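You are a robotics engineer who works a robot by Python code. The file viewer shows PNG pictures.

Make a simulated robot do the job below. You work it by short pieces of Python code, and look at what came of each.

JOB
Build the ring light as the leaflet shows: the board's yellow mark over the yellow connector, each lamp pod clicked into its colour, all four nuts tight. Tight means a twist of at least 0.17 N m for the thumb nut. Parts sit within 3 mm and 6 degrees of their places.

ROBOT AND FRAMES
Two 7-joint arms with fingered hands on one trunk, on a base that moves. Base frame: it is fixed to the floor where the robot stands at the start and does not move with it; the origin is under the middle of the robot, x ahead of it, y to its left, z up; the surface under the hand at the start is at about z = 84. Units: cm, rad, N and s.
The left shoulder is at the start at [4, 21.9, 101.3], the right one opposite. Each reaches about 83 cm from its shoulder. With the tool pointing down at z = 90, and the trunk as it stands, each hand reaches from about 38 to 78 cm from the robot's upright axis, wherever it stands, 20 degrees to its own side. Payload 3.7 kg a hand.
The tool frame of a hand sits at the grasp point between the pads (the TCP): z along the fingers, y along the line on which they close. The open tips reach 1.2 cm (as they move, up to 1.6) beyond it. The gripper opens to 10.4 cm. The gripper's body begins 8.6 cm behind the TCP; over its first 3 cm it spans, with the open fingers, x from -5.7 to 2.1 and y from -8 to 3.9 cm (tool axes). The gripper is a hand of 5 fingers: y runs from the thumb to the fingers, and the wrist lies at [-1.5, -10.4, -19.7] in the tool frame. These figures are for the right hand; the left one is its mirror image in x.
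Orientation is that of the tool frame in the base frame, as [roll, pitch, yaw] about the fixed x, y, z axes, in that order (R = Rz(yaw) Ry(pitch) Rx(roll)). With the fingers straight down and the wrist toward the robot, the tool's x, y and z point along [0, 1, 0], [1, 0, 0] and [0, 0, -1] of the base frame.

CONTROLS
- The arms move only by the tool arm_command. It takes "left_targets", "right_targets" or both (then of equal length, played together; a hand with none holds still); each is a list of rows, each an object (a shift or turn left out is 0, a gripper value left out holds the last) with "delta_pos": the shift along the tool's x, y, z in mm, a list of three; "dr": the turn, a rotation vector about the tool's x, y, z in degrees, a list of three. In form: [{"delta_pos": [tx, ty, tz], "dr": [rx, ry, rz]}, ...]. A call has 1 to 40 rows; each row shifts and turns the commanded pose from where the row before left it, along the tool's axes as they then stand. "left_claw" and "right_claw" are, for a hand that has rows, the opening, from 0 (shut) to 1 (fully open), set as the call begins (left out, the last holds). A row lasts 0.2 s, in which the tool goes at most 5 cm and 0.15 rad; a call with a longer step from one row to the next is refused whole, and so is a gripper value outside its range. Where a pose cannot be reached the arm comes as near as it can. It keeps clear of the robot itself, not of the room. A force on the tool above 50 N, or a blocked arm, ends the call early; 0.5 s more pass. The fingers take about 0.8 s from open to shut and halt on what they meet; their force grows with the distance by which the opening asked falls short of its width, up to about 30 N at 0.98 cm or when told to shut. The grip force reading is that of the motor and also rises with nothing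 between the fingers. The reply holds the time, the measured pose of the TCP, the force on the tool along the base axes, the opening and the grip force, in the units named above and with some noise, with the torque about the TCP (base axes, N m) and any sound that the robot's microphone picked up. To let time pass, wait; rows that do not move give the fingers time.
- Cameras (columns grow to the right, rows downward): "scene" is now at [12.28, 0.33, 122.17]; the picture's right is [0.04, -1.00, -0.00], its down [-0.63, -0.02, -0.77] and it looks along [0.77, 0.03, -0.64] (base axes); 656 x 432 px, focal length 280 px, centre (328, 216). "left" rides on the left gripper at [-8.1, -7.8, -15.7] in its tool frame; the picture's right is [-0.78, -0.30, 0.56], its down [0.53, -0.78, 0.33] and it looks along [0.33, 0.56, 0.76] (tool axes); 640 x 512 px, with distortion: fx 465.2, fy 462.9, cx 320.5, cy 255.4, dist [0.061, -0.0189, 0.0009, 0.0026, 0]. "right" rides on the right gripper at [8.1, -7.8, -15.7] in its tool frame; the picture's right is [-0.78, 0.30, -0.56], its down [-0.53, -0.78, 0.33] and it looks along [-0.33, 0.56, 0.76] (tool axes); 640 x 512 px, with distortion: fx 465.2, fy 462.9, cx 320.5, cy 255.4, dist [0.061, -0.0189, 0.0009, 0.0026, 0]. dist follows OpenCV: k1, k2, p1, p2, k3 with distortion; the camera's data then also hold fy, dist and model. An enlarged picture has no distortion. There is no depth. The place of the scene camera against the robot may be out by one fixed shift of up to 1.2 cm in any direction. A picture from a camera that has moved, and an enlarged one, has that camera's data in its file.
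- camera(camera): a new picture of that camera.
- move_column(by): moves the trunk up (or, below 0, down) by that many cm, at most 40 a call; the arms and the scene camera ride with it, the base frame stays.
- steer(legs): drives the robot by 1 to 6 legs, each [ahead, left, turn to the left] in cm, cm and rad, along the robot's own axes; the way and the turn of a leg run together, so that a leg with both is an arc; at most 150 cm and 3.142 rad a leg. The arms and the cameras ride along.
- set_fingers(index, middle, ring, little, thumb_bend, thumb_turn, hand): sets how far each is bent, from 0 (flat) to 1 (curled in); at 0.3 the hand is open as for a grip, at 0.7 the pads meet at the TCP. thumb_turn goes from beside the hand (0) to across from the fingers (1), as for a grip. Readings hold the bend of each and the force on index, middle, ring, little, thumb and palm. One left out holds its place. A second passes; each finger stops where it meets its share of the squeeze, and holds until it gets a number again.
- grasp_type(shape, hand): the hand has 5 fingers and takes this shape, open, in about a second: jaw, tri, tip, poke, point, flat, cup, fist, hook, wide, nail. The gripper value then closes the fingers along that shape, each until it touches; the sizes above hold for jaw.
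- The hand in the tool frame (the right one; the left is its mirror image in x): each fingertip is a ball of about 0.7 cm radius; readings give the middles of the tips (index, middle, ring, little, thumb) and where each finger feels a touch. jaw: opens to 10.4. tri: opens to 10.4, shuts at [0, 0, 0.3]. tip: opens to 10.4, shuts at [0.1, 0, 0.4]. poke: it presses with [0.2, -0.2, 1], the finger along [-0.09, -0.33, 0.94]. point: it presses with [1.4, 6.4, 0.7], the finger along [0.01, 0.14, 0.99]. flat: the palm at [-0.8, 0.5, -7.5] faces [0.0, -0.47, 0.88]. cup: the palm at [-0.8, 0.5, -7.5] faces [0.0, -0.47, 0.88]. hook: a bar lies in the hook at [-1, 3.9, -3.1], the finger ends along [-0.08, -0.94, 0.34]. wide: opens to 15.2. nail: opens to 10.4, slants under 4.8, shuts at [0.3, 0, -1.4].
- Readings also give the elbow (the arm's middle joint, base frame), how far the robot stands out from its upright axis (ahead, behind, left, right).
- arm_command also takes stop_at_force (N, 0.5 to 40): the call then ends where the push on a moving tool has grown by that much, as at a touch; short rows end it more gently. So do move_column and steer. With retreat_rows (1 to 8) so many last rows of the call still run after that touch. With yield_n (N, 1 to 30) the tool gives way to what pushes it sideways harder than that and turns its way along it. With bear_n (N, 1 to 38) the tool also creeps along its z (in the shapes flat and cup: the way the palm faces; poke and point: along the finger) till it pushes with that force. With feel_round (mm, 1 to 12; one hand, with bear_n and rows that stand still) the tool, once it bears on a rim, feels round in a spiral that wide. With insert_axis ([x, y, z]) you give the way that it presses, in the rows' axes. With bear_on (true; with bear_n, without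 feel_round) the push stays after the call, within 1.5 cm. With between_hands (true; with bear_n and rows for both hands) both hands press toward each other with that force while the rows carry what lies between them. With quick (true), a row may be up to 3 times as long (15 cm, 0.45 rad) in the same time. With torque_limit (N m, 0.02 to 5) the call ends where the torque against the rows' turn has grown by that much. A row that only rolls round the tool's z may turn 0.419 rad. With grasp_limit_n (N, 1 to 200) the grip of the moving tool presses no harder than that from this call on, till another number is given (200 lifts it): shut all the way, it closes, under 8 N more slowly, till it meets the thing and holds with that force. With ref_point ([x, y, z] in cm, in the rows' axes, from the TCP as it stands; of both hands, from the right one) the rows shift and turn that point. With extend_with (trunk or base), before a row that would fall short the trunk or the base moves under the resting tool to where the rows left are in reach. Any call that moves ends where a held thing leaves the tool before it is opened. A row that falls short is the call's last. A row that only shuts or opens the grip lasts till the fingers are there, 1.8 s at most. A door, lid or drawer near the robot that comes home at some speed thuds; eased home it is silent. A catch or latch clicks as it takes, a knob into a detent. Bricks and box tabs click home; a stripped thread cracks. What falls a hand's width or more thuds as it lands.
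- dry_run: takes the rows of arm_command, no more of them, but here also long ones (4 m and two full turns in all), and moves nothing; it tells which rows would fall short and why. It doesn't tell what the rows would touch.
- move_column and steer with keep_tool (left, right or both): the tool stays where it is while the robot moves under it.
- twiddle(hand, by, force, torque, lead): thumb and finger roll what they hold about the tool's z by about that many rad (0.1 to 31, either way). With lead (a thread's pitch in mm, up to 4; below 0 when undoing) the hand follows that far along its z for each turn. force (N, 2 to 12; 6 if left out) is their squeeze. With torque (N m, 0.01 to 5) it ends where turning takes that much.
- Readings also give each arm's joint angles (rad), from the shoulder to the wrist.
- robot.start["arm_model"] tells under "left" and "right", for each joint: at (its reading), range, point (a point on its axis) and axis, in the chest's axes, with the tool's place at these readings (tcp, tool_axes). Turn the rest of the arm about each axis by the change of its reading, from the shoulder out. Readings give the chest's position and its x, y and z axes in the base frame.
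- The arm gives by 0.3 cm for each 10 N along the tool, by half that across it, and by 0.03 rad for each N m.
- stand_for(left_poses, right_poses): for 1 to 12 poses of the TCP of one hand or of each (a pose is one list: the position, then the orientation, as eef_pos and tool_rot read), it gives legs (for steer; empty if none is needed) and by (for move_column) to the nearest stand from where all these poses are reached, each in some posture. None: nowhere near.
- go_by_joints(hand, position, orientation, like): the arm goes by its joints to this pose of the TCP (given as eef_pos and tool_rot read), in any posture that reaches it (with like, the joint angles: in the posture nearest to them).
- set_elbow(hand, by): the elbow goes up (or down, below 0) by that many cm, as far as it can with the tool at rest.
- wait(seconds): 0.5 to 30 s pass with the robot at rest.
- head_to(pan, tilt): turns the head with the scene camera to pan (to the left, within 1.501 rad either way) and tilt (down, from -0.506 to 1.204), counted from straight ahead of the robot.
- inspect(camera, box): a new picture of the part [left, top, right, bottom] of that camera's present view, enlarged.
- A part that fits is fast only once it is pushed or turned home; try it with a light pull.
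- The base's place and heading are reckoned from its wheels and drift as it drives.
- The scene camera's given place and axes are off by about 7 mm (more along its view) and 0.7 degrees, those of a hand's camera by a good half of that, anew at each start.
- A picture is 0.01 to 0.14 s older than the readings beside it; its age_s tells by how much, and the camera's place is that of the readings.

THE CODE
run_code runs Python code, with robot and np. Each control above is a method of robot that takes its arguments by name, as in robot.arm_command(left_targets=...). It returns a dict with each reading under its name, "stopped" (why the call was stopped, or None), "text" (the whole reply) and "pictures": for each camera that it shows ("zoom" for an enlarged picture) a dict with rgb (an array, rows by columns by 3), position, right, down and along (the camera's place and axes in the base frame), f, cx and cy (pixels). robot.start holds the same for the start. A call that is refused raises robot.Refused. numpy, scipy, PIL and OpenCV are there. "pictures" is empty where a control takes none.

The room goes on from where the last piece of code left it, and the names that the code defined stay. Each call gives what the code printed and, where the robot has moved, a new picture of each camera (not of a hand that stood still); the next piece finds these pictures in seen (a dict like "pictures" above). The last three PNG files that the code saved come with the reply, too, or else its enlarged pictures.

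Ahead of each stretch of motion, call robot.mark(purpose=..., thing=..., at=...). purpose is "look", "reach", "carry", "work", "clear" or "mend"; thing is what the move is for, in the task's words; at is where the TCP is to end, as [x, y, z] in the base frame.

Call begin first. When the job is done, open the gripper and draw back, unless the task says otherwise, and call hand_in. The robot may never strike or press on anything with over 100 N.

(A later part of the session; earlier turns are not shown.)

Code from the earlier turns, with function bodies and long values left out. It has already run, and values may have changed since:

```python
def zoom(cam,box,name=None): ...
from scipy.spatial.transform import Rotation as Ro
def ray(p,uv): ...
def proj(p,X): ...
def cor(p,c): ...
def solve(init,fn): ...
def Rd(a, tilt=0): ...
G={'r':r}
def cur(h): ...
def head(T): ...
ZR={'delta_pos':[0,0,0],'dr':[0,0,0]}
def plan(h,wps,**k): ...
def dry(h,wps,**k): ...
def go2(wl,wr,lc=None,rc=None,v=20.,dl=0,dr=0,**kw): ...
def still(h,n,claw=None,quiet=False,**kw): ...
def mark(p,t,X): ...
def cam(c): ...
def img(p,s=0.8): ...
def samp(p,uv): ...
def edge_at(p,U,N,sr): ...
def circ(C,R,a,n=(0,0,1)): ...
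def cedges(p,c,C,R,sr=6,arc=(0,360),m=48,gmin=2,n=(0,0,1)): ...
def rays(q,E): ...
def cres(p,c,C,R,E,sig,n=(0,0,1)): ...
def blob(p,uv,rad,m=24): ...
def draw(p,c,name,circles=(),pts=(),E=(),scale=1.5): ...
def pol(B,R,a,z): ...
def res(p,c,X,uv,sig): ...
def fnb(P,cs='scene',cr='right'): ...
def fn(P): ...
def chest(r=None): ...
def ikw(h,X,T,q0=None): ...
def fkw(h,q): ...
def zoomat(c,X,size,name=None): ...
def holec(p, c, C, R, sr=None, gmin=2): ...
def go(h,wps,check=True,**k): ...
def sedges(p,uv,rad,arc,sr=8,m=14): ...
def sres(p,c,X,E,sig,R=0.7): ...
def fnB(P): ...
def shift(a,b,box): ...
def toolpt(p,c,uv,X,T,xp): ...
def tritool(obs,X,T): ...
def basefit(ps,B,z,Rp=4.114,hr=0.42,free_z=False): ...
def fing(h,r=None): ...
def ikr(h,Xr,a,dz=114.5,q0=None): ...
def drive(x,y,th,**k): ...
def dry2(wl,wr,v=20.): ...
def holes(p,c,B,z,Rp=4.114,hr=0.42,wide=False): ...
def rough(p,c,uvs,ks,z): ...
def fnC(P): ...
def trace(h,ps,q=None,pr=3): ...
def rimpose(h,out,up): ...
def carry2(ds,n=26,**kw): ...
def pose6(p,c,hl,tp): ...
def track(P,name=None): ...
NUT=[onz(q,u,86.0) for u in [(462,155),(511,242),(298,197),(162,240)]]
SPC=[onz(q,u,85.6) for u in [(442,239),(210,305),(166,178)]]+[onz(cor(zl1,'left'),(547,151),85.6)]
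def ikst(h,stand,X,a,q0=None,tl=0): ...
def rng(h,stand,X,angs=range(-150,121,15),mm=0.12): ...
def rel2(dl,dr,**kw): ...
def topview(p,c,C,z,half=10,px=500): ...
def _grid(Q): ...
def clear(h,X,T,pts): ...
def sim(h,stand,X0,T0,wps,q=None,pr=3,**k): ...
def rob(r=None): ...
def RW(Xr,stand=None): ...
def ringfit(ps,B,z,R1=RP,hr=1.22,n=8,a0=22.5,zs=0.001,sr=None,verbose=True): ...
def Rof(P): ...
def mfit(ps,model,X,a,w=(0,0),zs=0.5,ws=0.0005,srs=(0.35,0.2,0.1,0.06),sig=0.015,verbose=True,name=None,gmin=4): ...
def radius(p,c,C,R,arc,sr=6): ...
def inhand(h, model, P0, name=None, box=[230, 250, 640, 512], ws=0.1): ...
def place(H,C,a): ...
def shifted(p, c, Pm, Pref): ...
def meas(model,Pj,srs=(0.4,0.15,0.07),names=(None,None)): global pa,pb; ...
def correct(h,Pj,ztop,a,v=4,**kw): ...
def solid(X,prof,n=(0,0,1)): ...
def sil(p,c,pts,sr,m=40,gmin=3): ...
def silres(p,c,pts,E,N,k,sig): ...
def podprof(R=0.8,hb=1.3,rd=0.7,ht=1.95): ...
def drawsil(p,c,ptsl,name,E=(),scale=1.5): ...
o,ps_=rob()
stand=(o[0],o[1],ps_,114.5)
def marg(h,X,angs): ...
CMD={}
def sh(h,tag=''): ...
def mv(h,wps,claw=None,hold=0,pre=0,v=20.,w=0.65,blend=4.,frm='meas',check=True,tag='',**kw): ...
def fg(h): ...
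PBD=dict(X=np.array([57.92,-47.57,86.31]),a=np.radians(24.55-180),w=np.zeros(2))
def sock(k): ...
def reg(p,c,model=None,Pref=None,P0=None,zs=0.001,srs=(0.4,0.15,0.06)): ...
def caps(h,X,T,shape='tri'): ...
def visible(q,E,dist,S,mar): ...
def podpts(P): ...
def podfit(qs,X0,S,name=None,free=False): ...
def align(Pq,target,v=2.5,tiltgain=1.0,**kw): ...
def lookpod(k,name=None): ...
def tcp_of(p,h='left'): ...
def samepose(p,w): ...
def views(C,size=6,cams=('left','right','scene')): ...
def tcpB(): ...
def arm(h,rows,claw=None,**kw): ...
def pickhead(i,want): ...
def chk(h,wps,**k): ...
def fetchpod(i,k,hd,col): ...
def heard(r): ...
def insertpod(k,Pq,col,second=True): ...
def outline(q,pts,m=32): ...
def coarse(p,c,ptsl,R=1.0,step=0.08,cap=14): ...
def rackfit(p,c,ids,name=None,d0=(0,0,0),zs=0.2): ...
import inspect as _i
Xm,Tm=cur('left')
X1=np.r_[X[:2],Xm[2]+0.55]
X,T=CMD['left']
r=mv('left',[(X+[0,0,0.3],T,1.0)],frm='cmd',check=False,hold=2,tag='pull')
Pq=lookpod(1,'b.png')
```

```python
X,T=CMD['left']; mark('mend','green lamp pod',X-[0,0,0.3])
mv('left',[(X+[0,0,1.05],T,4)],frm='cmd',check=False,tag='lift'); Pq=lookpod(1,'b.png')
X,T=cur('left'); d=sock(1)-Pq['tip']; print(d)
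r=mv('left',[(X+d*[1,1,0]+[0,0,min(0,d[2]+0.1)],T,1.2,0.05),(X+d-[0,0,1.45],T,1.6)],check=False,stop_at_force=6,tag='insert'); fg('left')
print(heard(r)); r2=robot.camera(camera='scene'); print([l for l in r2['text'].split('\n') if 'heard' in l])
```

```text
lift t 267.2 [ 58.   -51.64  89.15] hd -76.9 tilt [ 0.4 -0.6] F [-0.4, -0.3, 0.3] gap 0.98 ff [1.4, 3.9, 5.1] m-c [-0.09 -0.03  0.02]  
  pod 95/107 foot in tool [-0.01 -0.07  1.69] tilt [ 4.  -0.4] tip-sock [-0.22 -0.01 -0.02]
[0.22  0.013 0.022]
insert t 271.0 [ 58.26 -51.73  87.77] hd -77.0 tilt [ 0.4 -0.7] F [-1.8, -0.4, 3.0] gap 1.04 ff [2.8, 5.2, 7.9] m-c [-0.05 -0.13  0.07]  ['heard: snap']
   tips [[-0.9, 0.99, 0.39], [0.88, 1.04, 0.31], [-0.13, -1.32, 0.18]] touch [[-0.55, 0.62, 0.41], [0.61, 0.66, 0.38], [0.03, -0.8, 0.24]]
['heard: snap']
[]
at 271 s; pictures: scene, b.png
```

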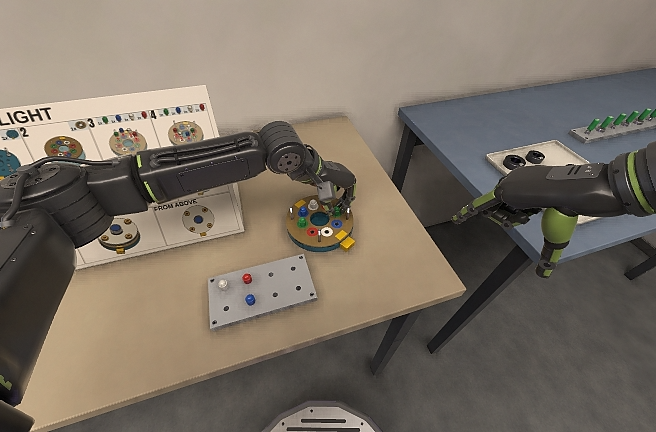

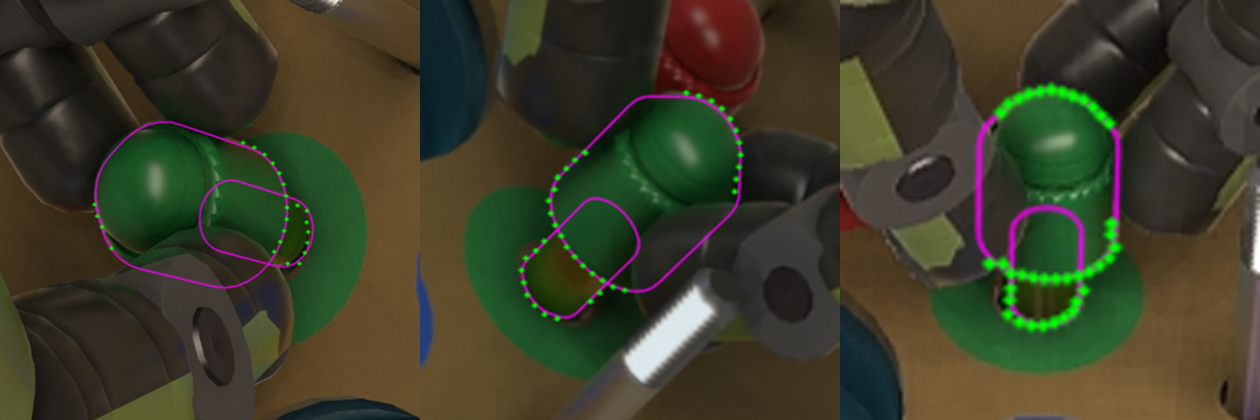

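```python
SND=[]
def _wrap(fn):
    def g(*a,**k):
        r=fn(*a,**k)
        hs=[l for l in r.get('text','').split('\n') if 'heard' in l]
        if hs: SND.extend(hs); print('   (sound with picture)',hs)
        return r
    return g
try:
    robot.inspect=_wrap(robot.inspect); robot.camera=_wrap(robot.camera); print('wrapped')
except Exception as e: print('nowrap',e)
src=_i.getsource(fetchpod).replace('ZR_+1.25','ZR_+1.42').replace('[0.02,0.0,1.15]','[0.02,0.0,1.3]').replace('[0,0,2.85]','[0,0,3.0]')
exec(src); SRC={'fetchpod':src}
Pq=fetchpod(5,0,-122,'blue')
if np.linalg.norm((Pq['tip']-sock(0))[:2])<0.9: ok=insertpod(0,Pq,'blue'); print(ok,SND)
```

```text
wrapped
hover t 276.5 [ 44.2  -29.51  89.62] hd -142.0 tilt [0.1 0.3] F [0.8, 0.2, -0.4] gap 2.93 ff [0.0, 0.0, 0.0] m-c [-0.08 -0.07  0.01]  
rack d [ 0.37  0.28 -0.21] inl 24/32
down t 278.2 [ 44.61 -29.11  86.68] hd -142.0 tilt [0.1 0.3] F [-0.6, 0.0, -0.6] gap 2.93 ff [0.1, 0.1, 0.1] m-c [-0.05  0.01 -0.01]  
grip t 279.7 [ 44.65 -29.15  86.69] hd -142.0 tilt [0.1 0.3] F [-0.9, -0.7, 0.8] gap 0.96 ff [2.3, 3.2, 4.1] m-c [-0.   -0.02  0.  ]  
   tips [[-0.9, 0.89, 0.37], [0.93, 1.1, 0.44], [-0.03, -1.45, 0.25]] touch [[-0.45, 0.46, 0.39], [0.56, 0.56, 0.4], [0.03, -0.78, 0.15]]
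carry t 283.2 [ 55.25 -50.56  89.34] hd -143.6 tilt [-0.2  0.1] F [0.1, -0.3, -0.8] gap 1.03 ff [1.7, 3.4, 4.5] m-c [ 0.06 -0.03  0.02]  
   tips [[-0.92, 0.78, 0.36], [0.94, 0.97, 0.46], [-0.03, -1.45, 0.25]] touch [[-0.54, 0.42, 0.35], [0.6, 0.56, 0.4], [0.12, -0.82, 0.23]]
  pod 57/64 foot in tool [-0.01 -0.12  1.3 ] tilt [ 2.8 -0.7] tip-sock [-0.11 -0.08  0.62]
align t 284.5 [ 55.36 -50.44  88.91] hd -143.5 tilt [ 2.  -0.7] F [-0.3, -0.7, -0.7] gap 1.03 ff [1.9, 3.4, 4.4] m-c [ 0.11 -0.01 -0.  ]  
  pod 50/56 foot in tool [-0.02 -0.18  1.34] tilt [-2.  -5.7] tip-sock [0.08 0.21 0.24]
insert t 286.2 [ 55.04 -50.61  88.4 ] hd -143.5 tilt [ 2.  -0.7] F [-0.1, 0.6, -0.3] gap 0.95 ff [2.4, 3.5, 4.9] m-c [0. 0. 0.] stopped in row 5 (left hand): the force on the tool changed by as much 
   tips [[-0.81, 0.89, 0.44], [0.94, 0.97, 0.46], [-0.03, -1.45, 0.25]] touch [[-0.4, 0.55, 0.4], [0.61, 0.63, 0.38], [0.08, -0.81, 0.16]]
False []
at 286 s; pictures: scene, left, a.png, b.png, c.png
```

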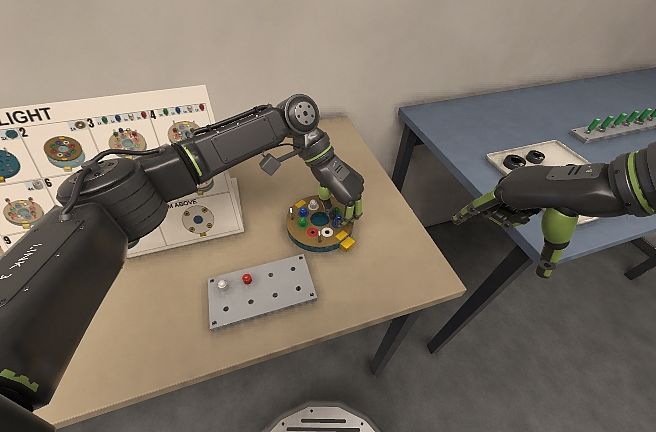

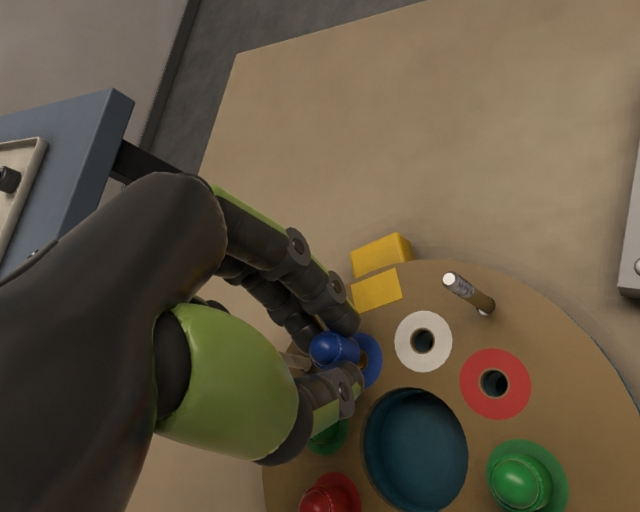

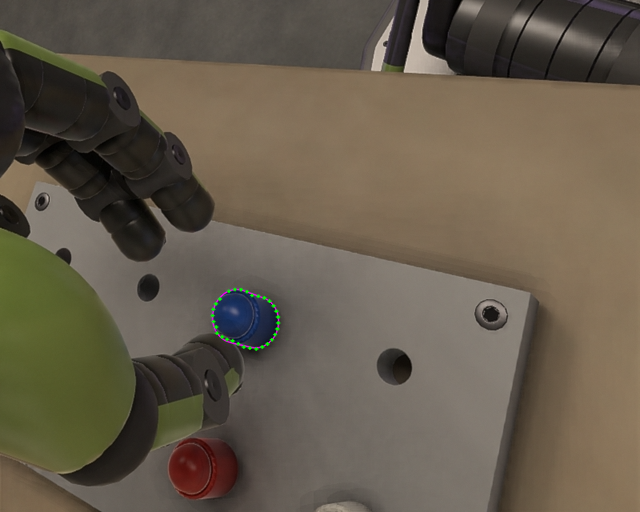

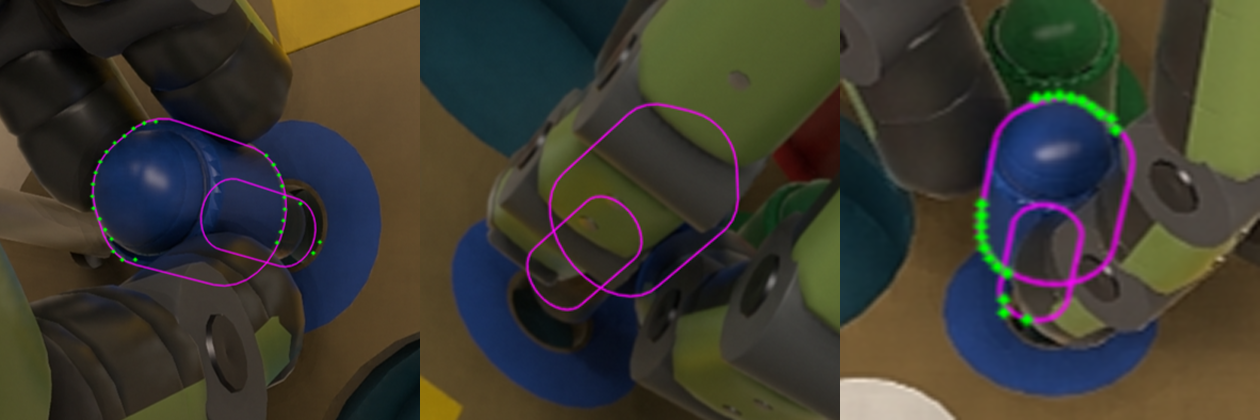

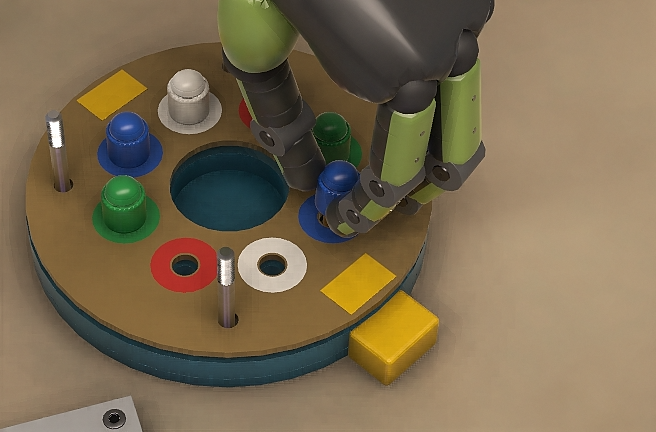

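```python
Pq=lookpod(0,'b.png'); print(Pq['X'],sock(0)); zoomat('left',sock(0)+[0,0,0.6],3,'c.png'); zoomat('scene',sock(0)+[0,0,0.6],3,'d.png')
```

```text
pod 55/60 foot in tool [-0.04 -0.14  1.32] tilt [-1.3 -4.1] tip-sock [-0.06  0.04 -0.28]
[ 55.039 -50.609  87.222] [ 55.129 -50.568  86.31 ]
at 291 s; pictures: b.png, c.png, d.png
```

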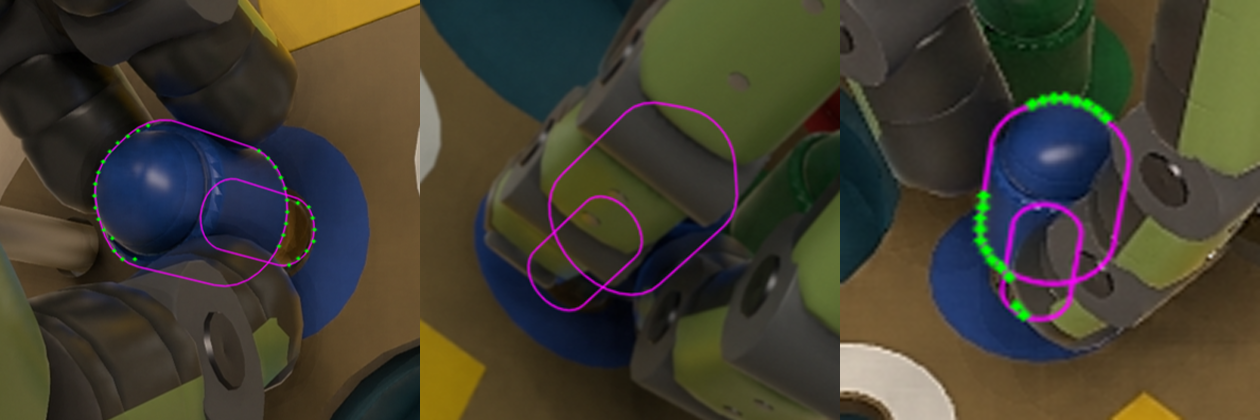

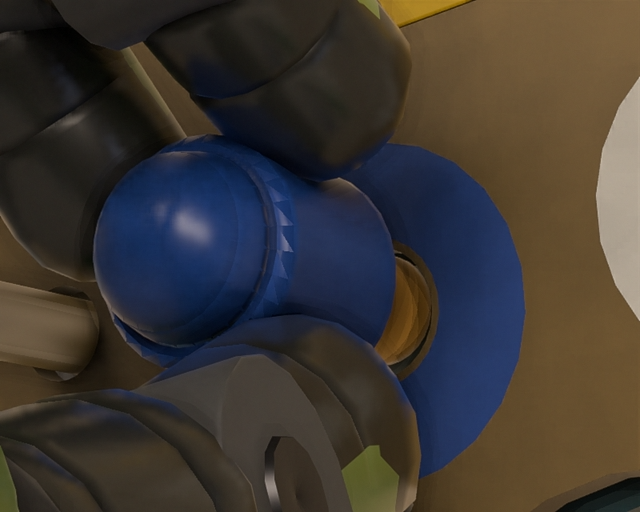

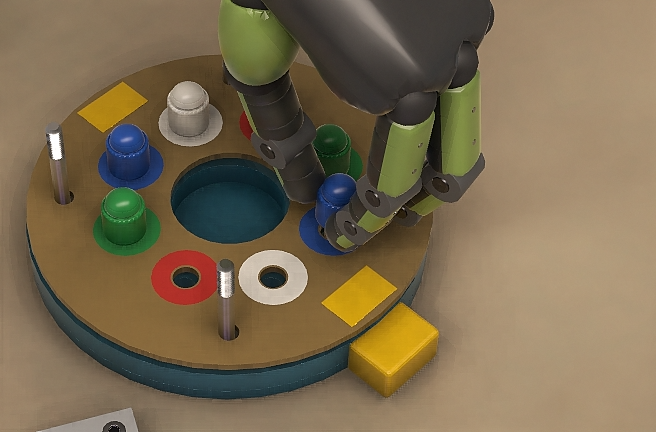

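```python
X,T=cur('left'); n=np.array([Pq['n'][0],Pq['n'][1],1.]); n/=np.linalg.norm(n); Rn=Ro.from_rotvec(np.cross(n,[0,0,1])*0.6).as_matrix()
XB,TB=tcpB(); tg=np.r_[(sock(0)[:2]+Pq['tip'][:2])/2,Pq['tip'][2]]; Xn=X+tg+Rn@(XB-Pq['tip'])-XB
mark('work','blue lamp pod',Xn-[0,0,1.1])
r=mv('left',[(Xn-[0,0,0.15],Rn@T,1.2,0.05),(Xn-[0,0,1.12],Rn@T,1.6)],check=False,stop_at_force=7,w=0.2,tag='insert'); fg('left')
zoomat('scene',sock(0),9,'c.png'); print(heard(r),SND)
```

```text
insert t 292.7 [ 55.3  -50.45  87.47] hd -143.7 tilt [ 1.3 -3. ] F [0.6, 2.2, 4.0] gap 0.77 ff [3.6, 4.5, 7.0] m-c [0.19 0.08 0.18]  ['heard: snap']
   tips [[-0.9, 0.79, 0.43], [0.94, 0.97, 0.46], [-0.13, -1.43, 0.25]] touch [[-0.5, 0.55, 0.38], [0.59, 0.59, 0.4], [0.02, -0.81, 0.37]]
['heard: snap'] []
at 293 s; pictures: scene, left, c.png
```

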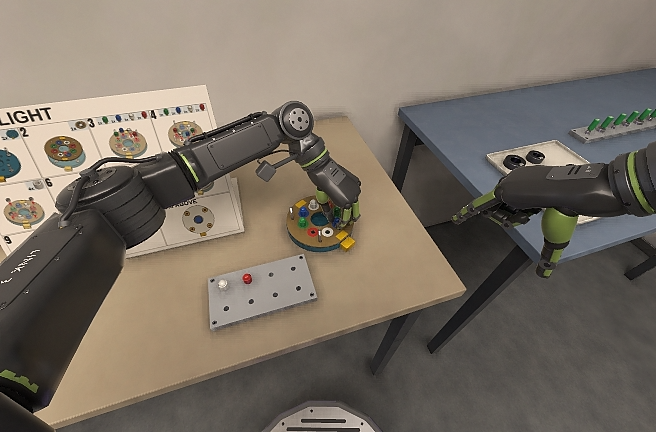

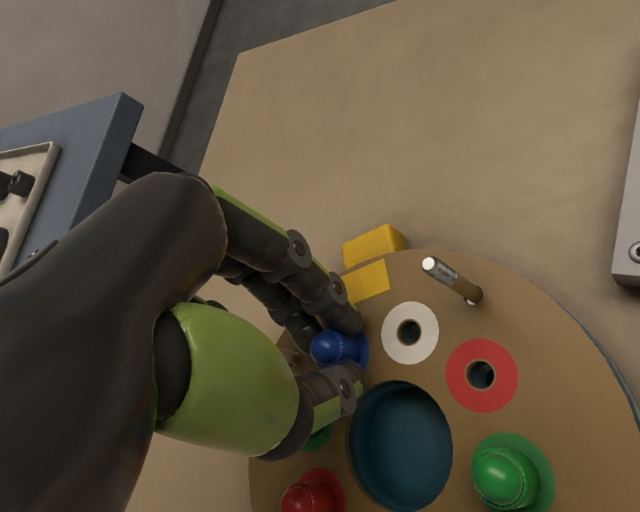

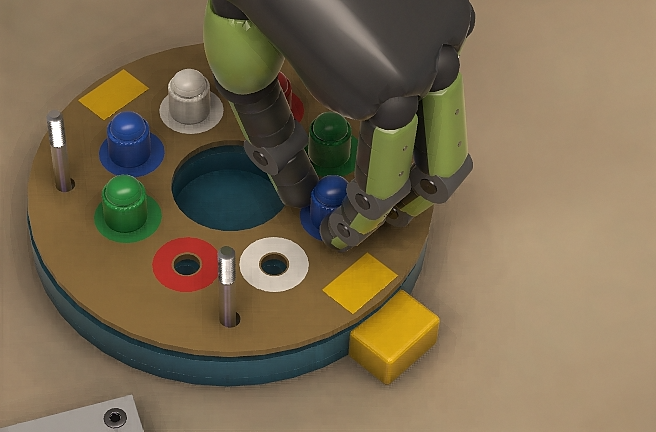

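```python
Pq=fetchpod(0,7,-125,'white')
```

```text
hover t 296.6 [ 49.07 -25.13  89.56] hd -146.7 tilt [-0.1  0.2] F [0.9, 0.3, -0.2] gap 2.87 ff [0.0, 0.0, 0.0] m-c [ 0.08  0.1  -0.03]  
rack d [ 0.38  0.12 -0.3 ] inl 20/31
down t 298.4 [ 49.23 -25.39  86.59] hd -146.7 tilt [-0.1  0.2] F [0.2, 0.3, 1.1] gap 2.87 ff [0.9, 0.0, 0.1] m-c [ 0.09 -0.07  0.02]  
grip t 299.9 [ 49.25 -25.4   86.63] hd -146.7 tilt [-0.   0.1] F [-0.7, -0.7, 2.3] gap 0.58 ff [5.7, 2.3, 5.9] m-c [ 0.11 -0.08  0.06]  
   tips [[-0.86, 0.86, 0.44], [0.81, 0.91, 0.39], [0.1, -1.53, 0.34]] touch [[-0.6, 0.61, 0.77], [0.49, 0.41, 0.48], [0.04, -0.93, 0.28]]
carry t 303.6 [ 53.9  -47.88  89.56] hd -146.7 tilt [ 0.2 -0. ] F [0.9, -0.5, -1.3] gap 0.59 ff [5.0, 3.5, 8.0] m-c [ 0.03 -0.15  0.17]  
   tips [[-0.87, 0.82, 0.4], [0.9, 0.79, 0.33], [0.06, -1.34, 0.32]] touch [[-0.52, 0.55, 0.37], [0.48, 0.44, 0.36], [-0.09, -0.87, 0.3]]
  pod 52/54 foot in tool [-0.17 -0.27  1.14] tilt [-2.2 -0. ] tip-sock [0.06 0.06 0.88]
at 304 s; pictures: scene, left, a.png, b.png
```

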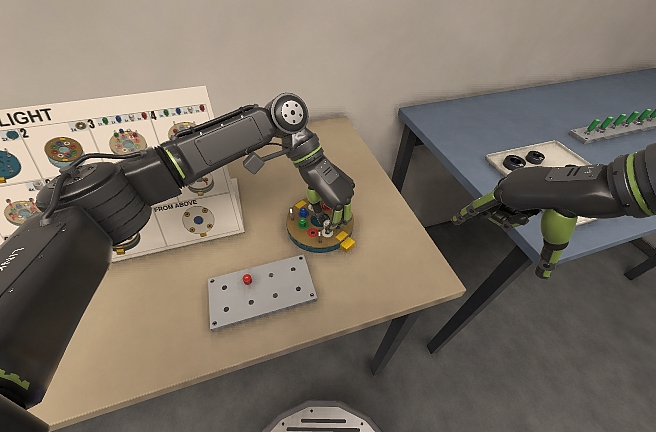

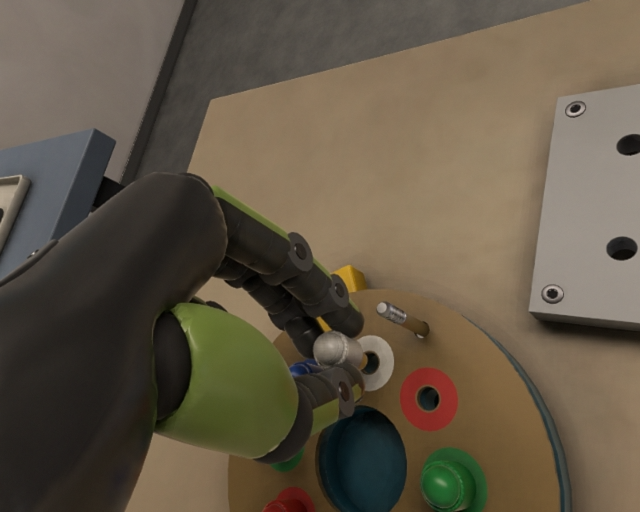

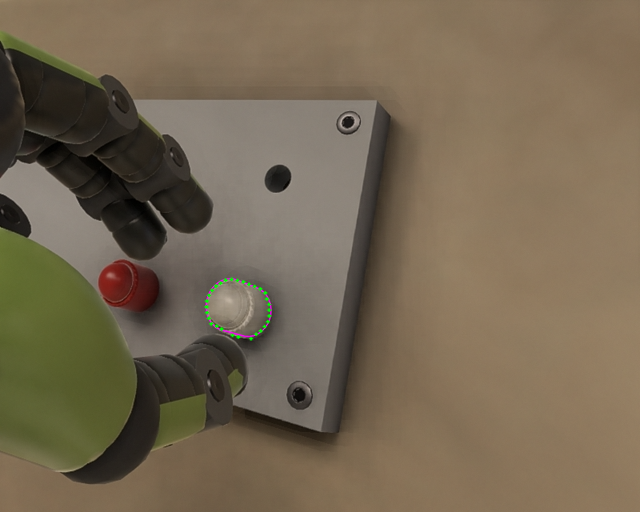

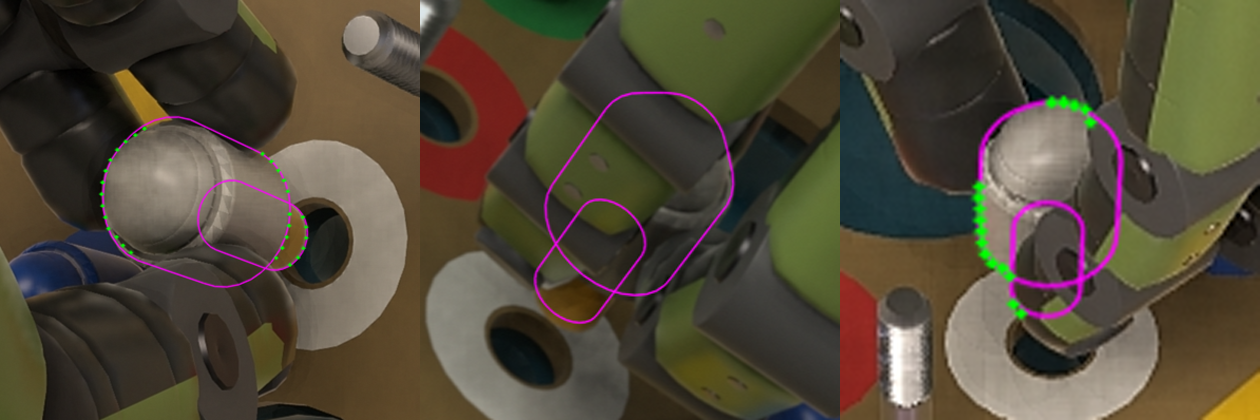

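```python
def insert2(k,Pq,col,depth=1.38,F=7):
    X,T=cur('left'); XB,TB=tcpB(); n=np.array([Pq['n'][0],Pq['n'][1],1.]); n/=np.linalg.norm(n); Rn=Ro.from_rotvec(np.cross(n,[0,0,1])*0.7).as_matrix()
    Xn=X+sock(k)+Rn@(XB-Pq['tip'])-XB
    mark('work',col+' lamp pod',Xn-[0,0,1.2])
    r=mv('left',[(Xn+[0,0,0.2],Rn@T,2.2,0.05),(Xn-[0,0,depth],Rn@T,1.6)],check=False,stop_at_force=F,w=0.2,tag='insert'); fg('left')
    zoomat('scene',sock(k),9,'c.png'); print(heard(r),SND); return r
r=insert2(7,Pq,'white')
```

```text
insert t 306.2 [ 53.93 -47.74  87.47] hd -146.9 tilt [-1.1 -0. ] F [0.5, -0.6, 1.2] gap 0.52 ff [6.5, 4.1, 8.6] m-c [0. 0. 0.] stopped in row 8 (left hand): the force on the tool changed by as much ['heard: snap']
   tips [[-0.71, 0.8, 0.55], [0.9, 0.79, 0.33], [0.12, -1.55, 0.3]] touch [[-0.51, 0.34, 0.51], [0.61, 0.37, 0.39], [0.02, -1.03, 0.33]]
['heard: snap'] []
at 306 s; pictures: scene, left, c.png
```

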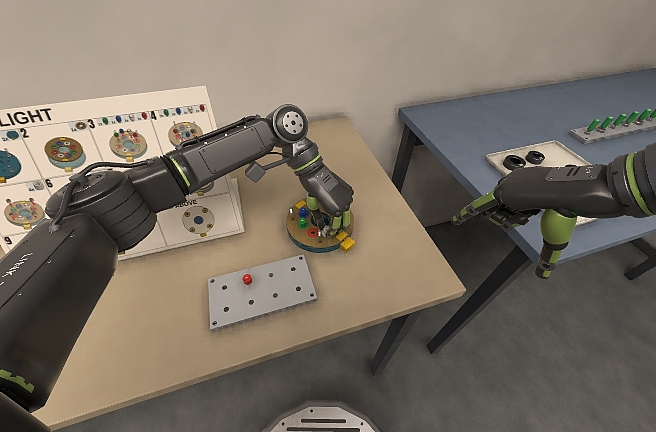

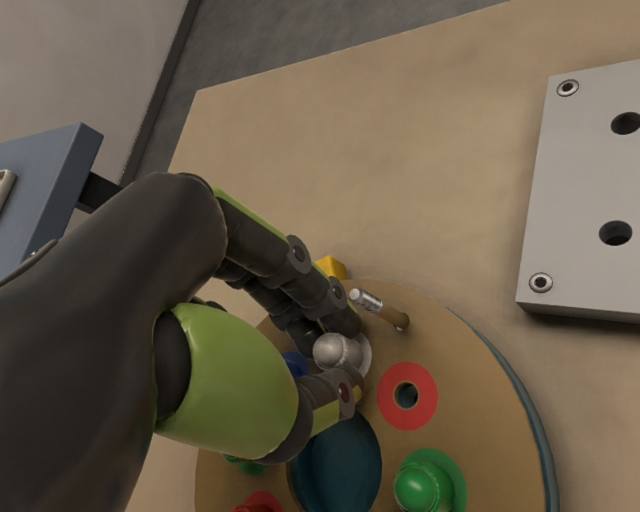

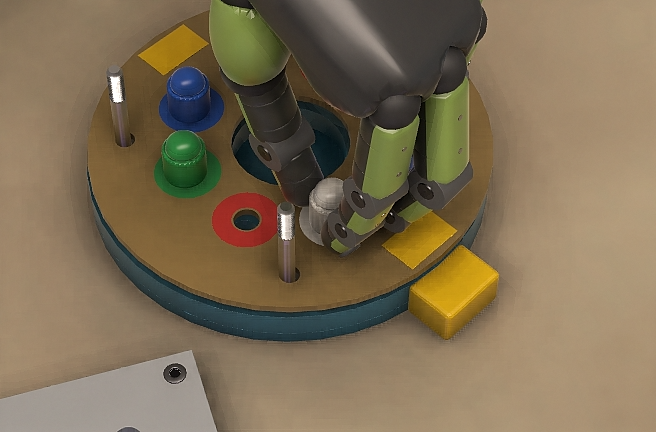

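```python
Pq=fetchpod(1,6,-21,'red')
if np.linalg.norm((Pq['tip']-sock(6))[:2])<0.35 and np.abs(Pq['n']).max()<0.07: r=insert2(6,Pq,'red')
```

```text
hover t 311.1 [ 48.5  -29.61  89.76] hd -69.1 tilt [-0.4 -0. ] F [1.0, -0.3, 0.5] gap 2.81 ff [0.0, 0.1, 0.0] m-c [-0.09  0.04  0.11]  
rack d [ 0.09  0.13 -0.24] inl 25/31
down t 312.7 [ 48.89 -29.6   86.62] hd -69.1 tilt [-0.4 -0. ] F [-0.2, -0.6, 0.5] gap 2.81 ff [0.0, 0.5, 0.1] m-c [-0.04 -0.05 -0.02]  
grip t 314.2 [ 48.88 -29.6   86.64] hd -69.1 tilt [-0.4 -0. ] F [-0.1, -0.9, 1.2] gap 0.6 ff [3.5, 7.0, 6.7] m-c [-0.04 -0.04  0.  ]  
   tips [[-0.94, 0.82, 0.34], [0.83, 1.07, 0.43], [0.0, -1.36, 0.24]] touch [[-0.4, 0.44, 0.38], [0.68, 0.66, 0.57], [0.07, -0.82, 0.28]]
carry t 317.7 [ 54.95 -44.63  89.22] hd -42.6 tilt [-0.2  0.1] F [-0.4, 0.4, 0.0] gap 0.67 ff [3.3, 7.2, 8.2] m-c [ 0.05  0.09 -0.06]  
   tips [[-0.94, 0.82, 0.34], [0.83, 1.07, 0.43], [0.0, -1.36, 0.24]] touch [[-0.44, 0.5, 0.4], [0.52, 0.68, 0.39], [0.06, -0.77, 0.29]]
  pod 83/90 foot in tool [ 0.03 -0.07  1.2 ] tilt [1.3 3.3] tip-sock [-0.11  0.17  0.63]
insert t 320.3 [ 55.   -45.05  87.47] hd -42.6 tilt [0.9 2.1] F [-1.1, 1.3, 1.2] gap 0.75 ff [4.8, 6.7, 8.6] m-c [0. 0. 0.] stopped in row 8 (left hand): the force on the tool changed by as much ['heard: snap']
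   tips [[-0.8, 0.82, 0.43], [0.81, 0.99, 0.38], [-0.04, -1.41, 0.26]] touch [[-0.66, 0.58, 0.73], [0.61, 0.68, 0.45], [0.07, -0.78, 0.22]]
['heard: snap'] []
at 320 s; pictures: scene, left, a.png, b.png, c.png
```

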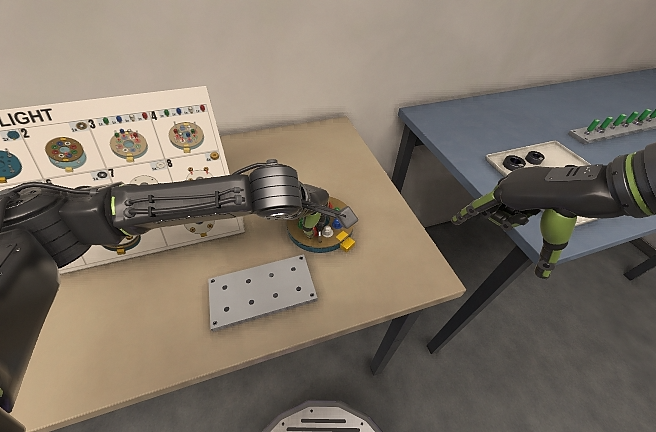

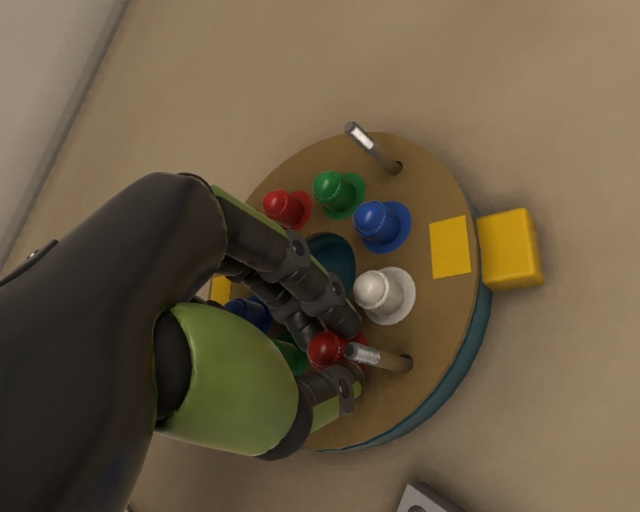

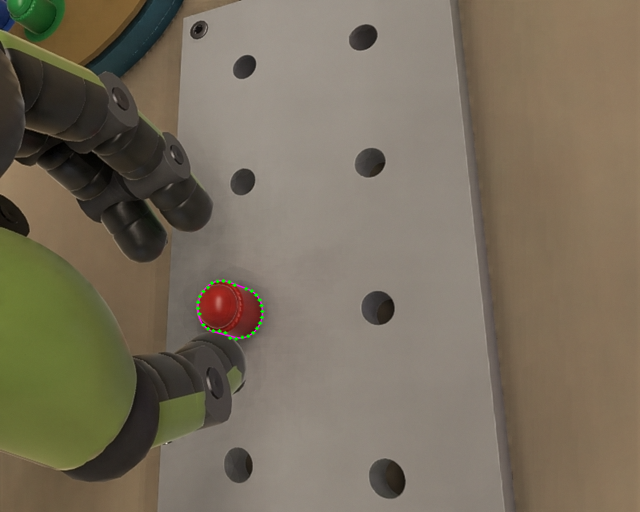

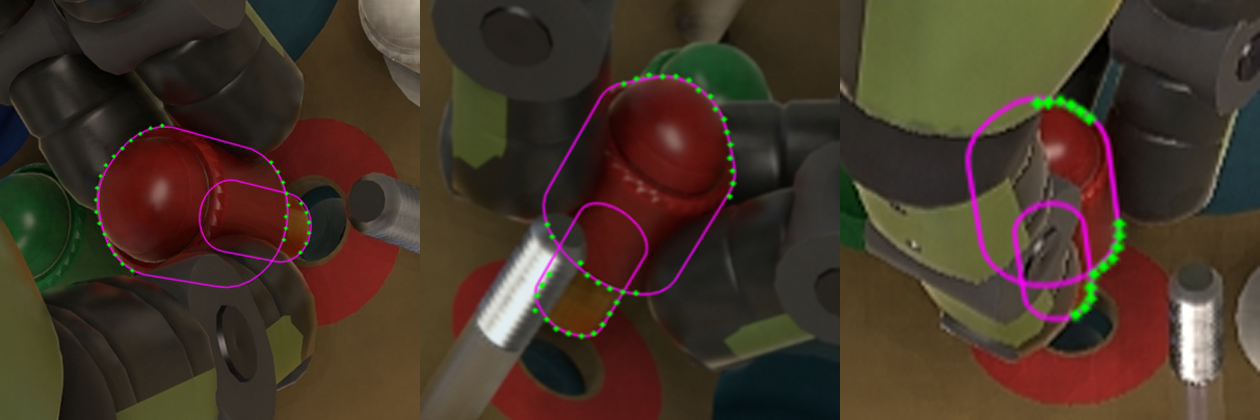

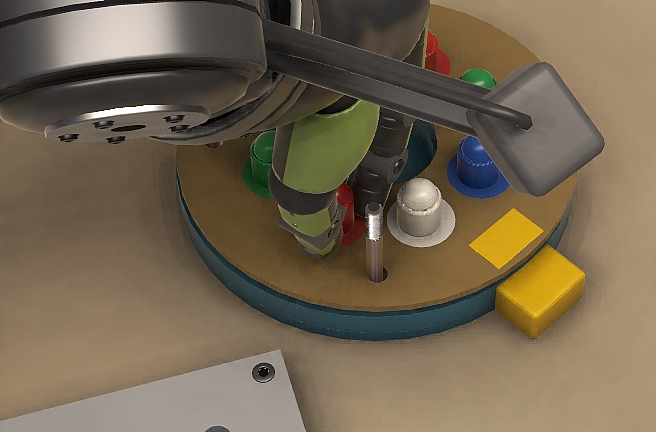

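```python
print(np.round(SPC,1),np.round(NUT,1))
for st in [(24,10,0,114.5),(26,8,0,114.5),(27,5,5,114.5),(27,12,0,114.5)]:
    print(st)
    for X in list(SPC)+list(NUT)+[(94.9,18.8)]:
        out=[]
        for a in (-120,-90,-60,-30,0,30,60):
            o=ikst('left',st,np.r_[X[:2],85.5],a); out.append('%5.2f'%o[2] if o[1]<0.15 else '  -  ')
        print(np.round(X[:2],1),' '.join(out))
```

```text
[[89.7 26.6 85.6]
 [84.6 35.5 85.6]
 [94.1 42.3 85.6]
 [88.4 13.8 85.6]] [[96.  27.7 86. ]
 [89.1 22.8 86. ]
 [92.3 34.5 86. ]
 [88.8 39.6 86. ]]
(24, 10, 0, 114.5)
[89.7 26.6]   -     -    0.64  0.89  0.87  0.59  0.37
[84.6 35.5]   -    0.35  0.82  1.02  0.89  0.58  0.29
[94.1 42.3]   -     -     -    0.19  0.76  0.78  0.39
[88.4 13.8]   -     -    0.59  0.67  0.60  0.43  0.09
[96.  27.7]   -     -     -    0.37  0.67  0.52   -  
[89.1 22.8]   -     -    0.73  0.84  0.81  0.56  0.35
[92.3 34.5]   -     -     -    0.78  0.93  0.72  0.51
[88.8 39.6]   -     -    0.42  0.98  0.98  0.70  0.43
[94.9 18.8]   -     -     -    0.51  0.52  0.31   -  
(26, 8, 0, 114.5)
[89.7 26.6]   -     -    0.83  0.99  0.86  0.56  0.31
[84.6 35.5]   -    0.46  0.82  1.03  0.90  0.58  0.28
[94.1 42.3]   -     -     -    0.52  0.90  0.83  0.60
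[88.4 13.8]   -    0.19  0.71  0.77  0.70  0.47  0.28
[96.  27.7]   -     -     -    0.66  0.79  0.67  0.10
[89.1 22.8]   -     -    0.85  0.94  0.81  0.52  0.28
[92.3 34.5]   -     -    0.25  0.92  0.96  0.70  0.44
[88.8 39.6]   -     -    0.62  1.01  0.98  0.70  0.40
[94.9 18.8]   -     -     -    0.67  0.65  0.49   -  
(27, 5, 5, 114.5)
[89.7 26.6]   -     -    0.70  0.92  0.89  0.60  0.35
[84.6 35.5]   -    0.27  0.77  1.01  0.93  0.62  0.32
[94.1 42.3]   -     -     -     -    0.75  0.81  0.52
[88.4 13.8]   -     -    0.65  0.73  0.67  0.49  0.29
[96.  27.7]   -     -     -    0.50  0.72  0.60   -  
[89.1 22.8]   -     -    0.77  0.88  0.85  0.56  0.32
[92.3 34.5]   -     -     -    0.79  0.95  0.75  0.50
[88.8 39.6]   -     -    0.28  0.95  1.00  0.74  0.46
[94.9 18.8]   -     -     -    0.60  0.59  0.44   -  
(27, 12, 0, 114.5)
[89.7 26.6]   -    0.10  0.86  0.95  0.81  0.51  0.27
[84.6 35.5]   -    0.53  0.87  1.00  0.84  0.50  0.22
[94.1 42.3]   -     -     -    0.77  1.00  0.76  0.51
[88.4 13.8]   -    0.36  0.65  0.70  0.62  0.44  0.21
[96.  27.7]   -     -     -    0.76  0.75  0.61  0.18
[89.1 22.8]   -    0.39  0.82  0.89  0.77  0.47  0.25
[92.3 34.5]   -     -    0.61  1.00  0.92  0.63  0.38
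[88.8 39.6]   -     -    0.78  1.02  0.93  0.62  0.34
[94.9 18.8]   -     -    0.18  0.63  0.58  0.41   -
at 320 s; pictures: none, as the robot has not moved
```

```python
X,T=CMD['left']; Xc_=RW([43,15,99]); Tc_=Rd(ps_-20)
mark('clear','lamp pod',Xc_)
wp=[(X+[0,0,5],T,12,1.5),(Xc_,Tc_,20)]; print(chk('left',wp))
mv('left',wp,claw=0.25,pre=2,frm='cmd',tag='up')
zoomat('scene',PBD['X']+[0,0,1],14,'c.png')
Tst=(27.3,12.5,0)
mark('reach','spacer',RW([43,15,99],Tst))
drive(*Tst)
def restand():
    global stand,ps_
    o,t=rob(); stand=(o[0],o[1],t,114.5); ps_=t; CMD['left']=cur('left')
restand()
zoomat('scene',np.array([91,28,85.]),26,'a.png')
```

```text
[12.8 15.7  7.7 25.5]
up t 323.8 [ 55.46 -31.76  99.  ] hd -41.9 tilt [-0.   0.1] F [0.3, -0.6, 0.0] gap 2.69 ff [0.0, 0.1, 0.1] m-c [-0.04  0.07  0.  ]  
drive [27.14, 11.9, -0.006] dt 3.0 None
at 327 s; pictures: scene, right, left, c.png, a.png
```

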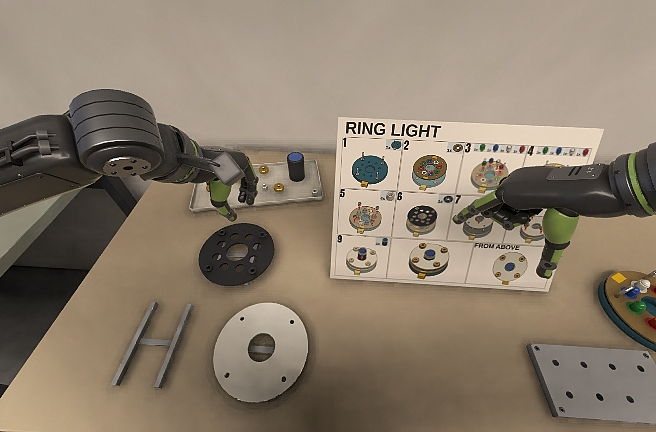

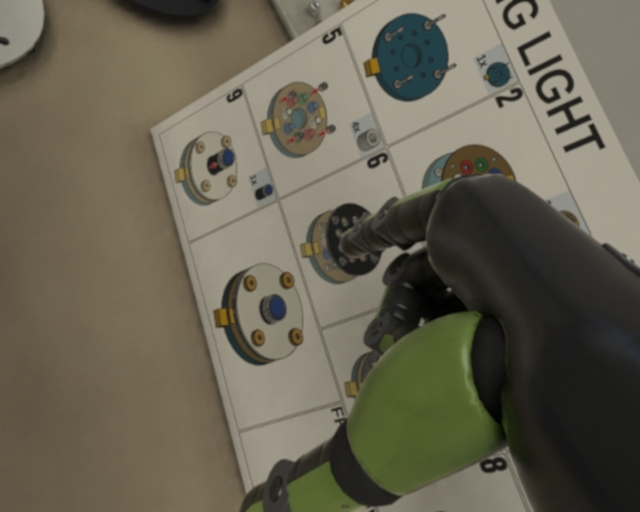

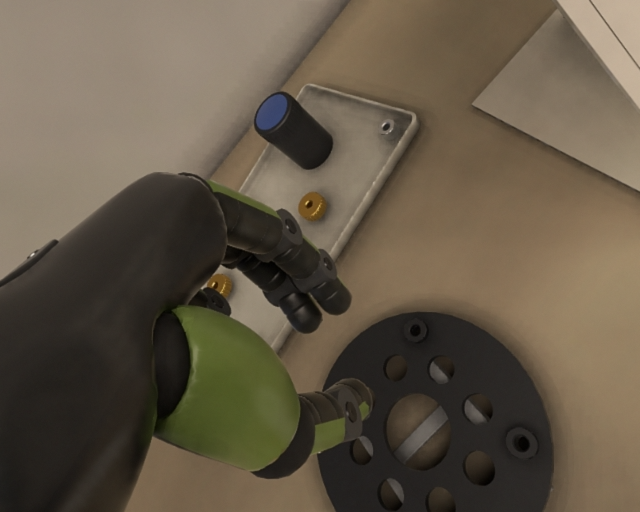

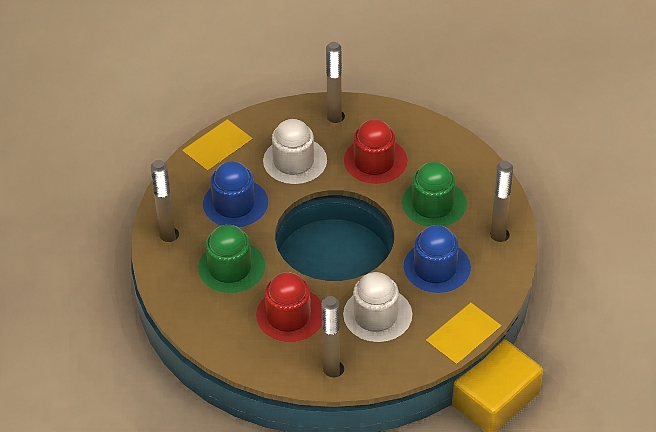

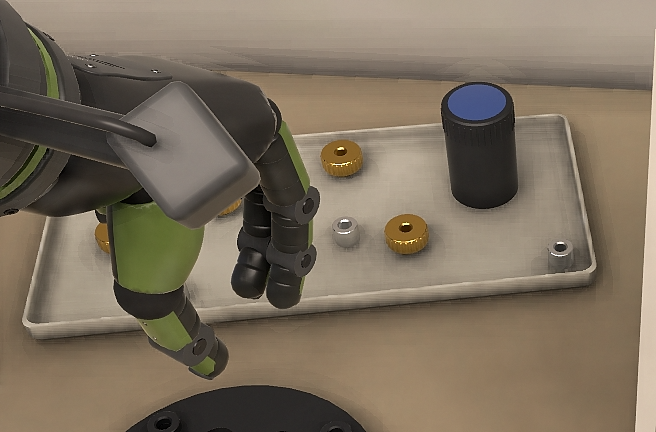

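```python
pS=zoomat('scene',np.array([89.7,24,85.]),8,'a.png')
pL=zoom('left',[290,80,430,230],'b.png')
pK=zoom('scene',[335,188,455,280],'c.png')
```

```text
at 329 s; pictures: a.png, b.png, c.png
```

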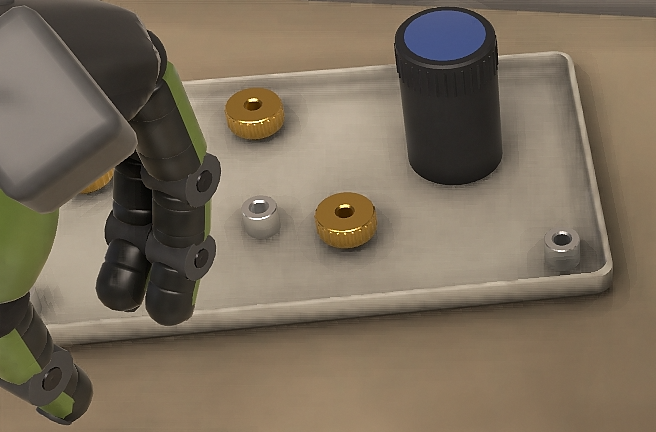

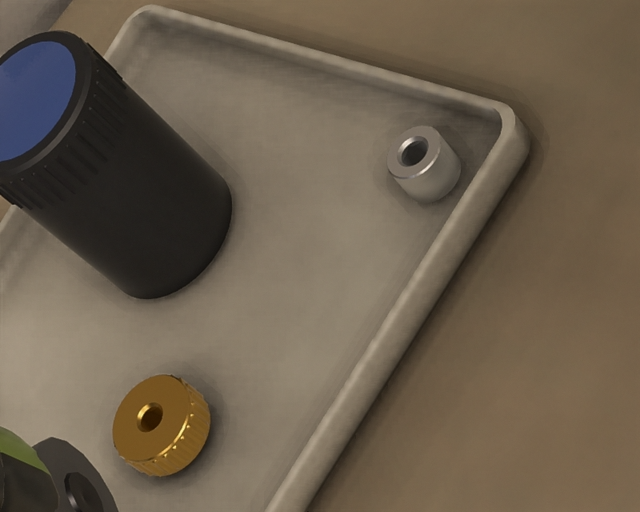

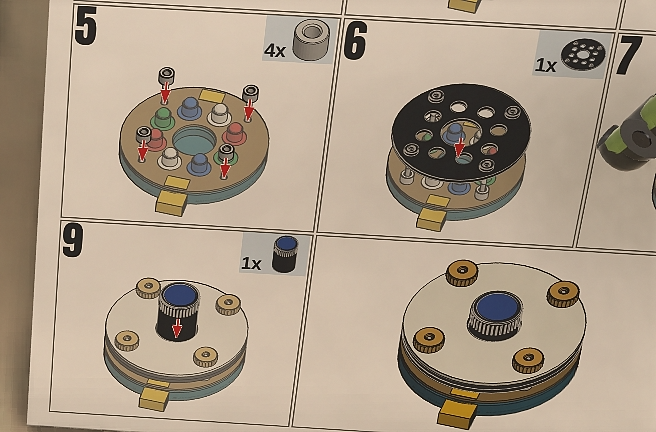

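```python
qS,qL=cor(pS,'scene'),cor(pL,'left')
def tri2(a):
    A=np.zeros((3,3)); b=np.zeros(3)
    for q,u in a:
        o,d=ray(q,u); d=d/np.linalg.norm(d); M=np.eye(3)-np.outer(d,d); A+=M; b+=M@o
    X=np.linalg.solve(A,b); return X,[np.round((proj(q,X)[0]-u)/q['f']*np.linalg.norm(X-q['position']),2) for q,u in a]
print(tri2([(qS,(562,240)),(qL,(414,152))])); print(tri2([(qS,(344,211)),(qL,(150,416))]))
print('scale S',qS['f']/((np.array([88.4,13.8,85.4])-qS['position'])@qS['along']),'L',qL['f']/((np.array([88.4,13.8,85.4])-qL['position'])@qL['along']))
```

```text
(array([88.741, 14.086, 84.979]), [array([ 0.01, -0.02]), array([0.02, 0.02])])
(array([90.223, 23.439, 85.04 ]), [array([-0.,  0.]), array([-0., -0.])])
scale S 23.940464457289778 L 40.3912242212542
at 329 s; pictures: none, as the robot has not moved
```

```python
def sprof(R,h,c=0.06): return [(R-c,0),(R,c),(R,h-c),(R-c,h)]
P=dict(X=np.array([88.74,14.09,84.0]),R=0.72,h=1.0)
for sr in (0.15,0.08,0.05):
    ob=[(p,c,*sil(p,c,solid(P['X'],sprof(P['R'],P['h'])),sr,m=40,gmin=2)) for p,c in ((pS,'scene'),(pL,'left'))]
    P,sd,s=solve(P,lambda P:[silres(p,c,solid(P['X'],sprof(P['R'],P['h'])),E,N,k,0.02) for p,c,E,N,k in ob]+[(proj(qL,P['X']+[0,0,P['h']])[0]-(414,152))/1.0])
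print(P,sd)
drawsil(pL,'left',[solid(P['X'],sprof(P['R'],P['h']))],'b.png',ob[1][2],scale=1)
zoomat('left',P['X']+[0,0,0.5],2,'c.png')
zoomat('left',np.array([90.2,23.4,84.6]),2,'a.png')
```

```text
{'X': array([88.68 , 14.106, 84.129]), 'R': np.float64(0.7587989658331064), 'h': np.float64(0.9987789867758362)} {'X': array([0.024, 0.005, 0.027]), 'R': np.float64(0.004330707494906541), 'h': np.float64(0.01658851989725416)}
at 332 s; pictures: b.png, c.png, a.png
```

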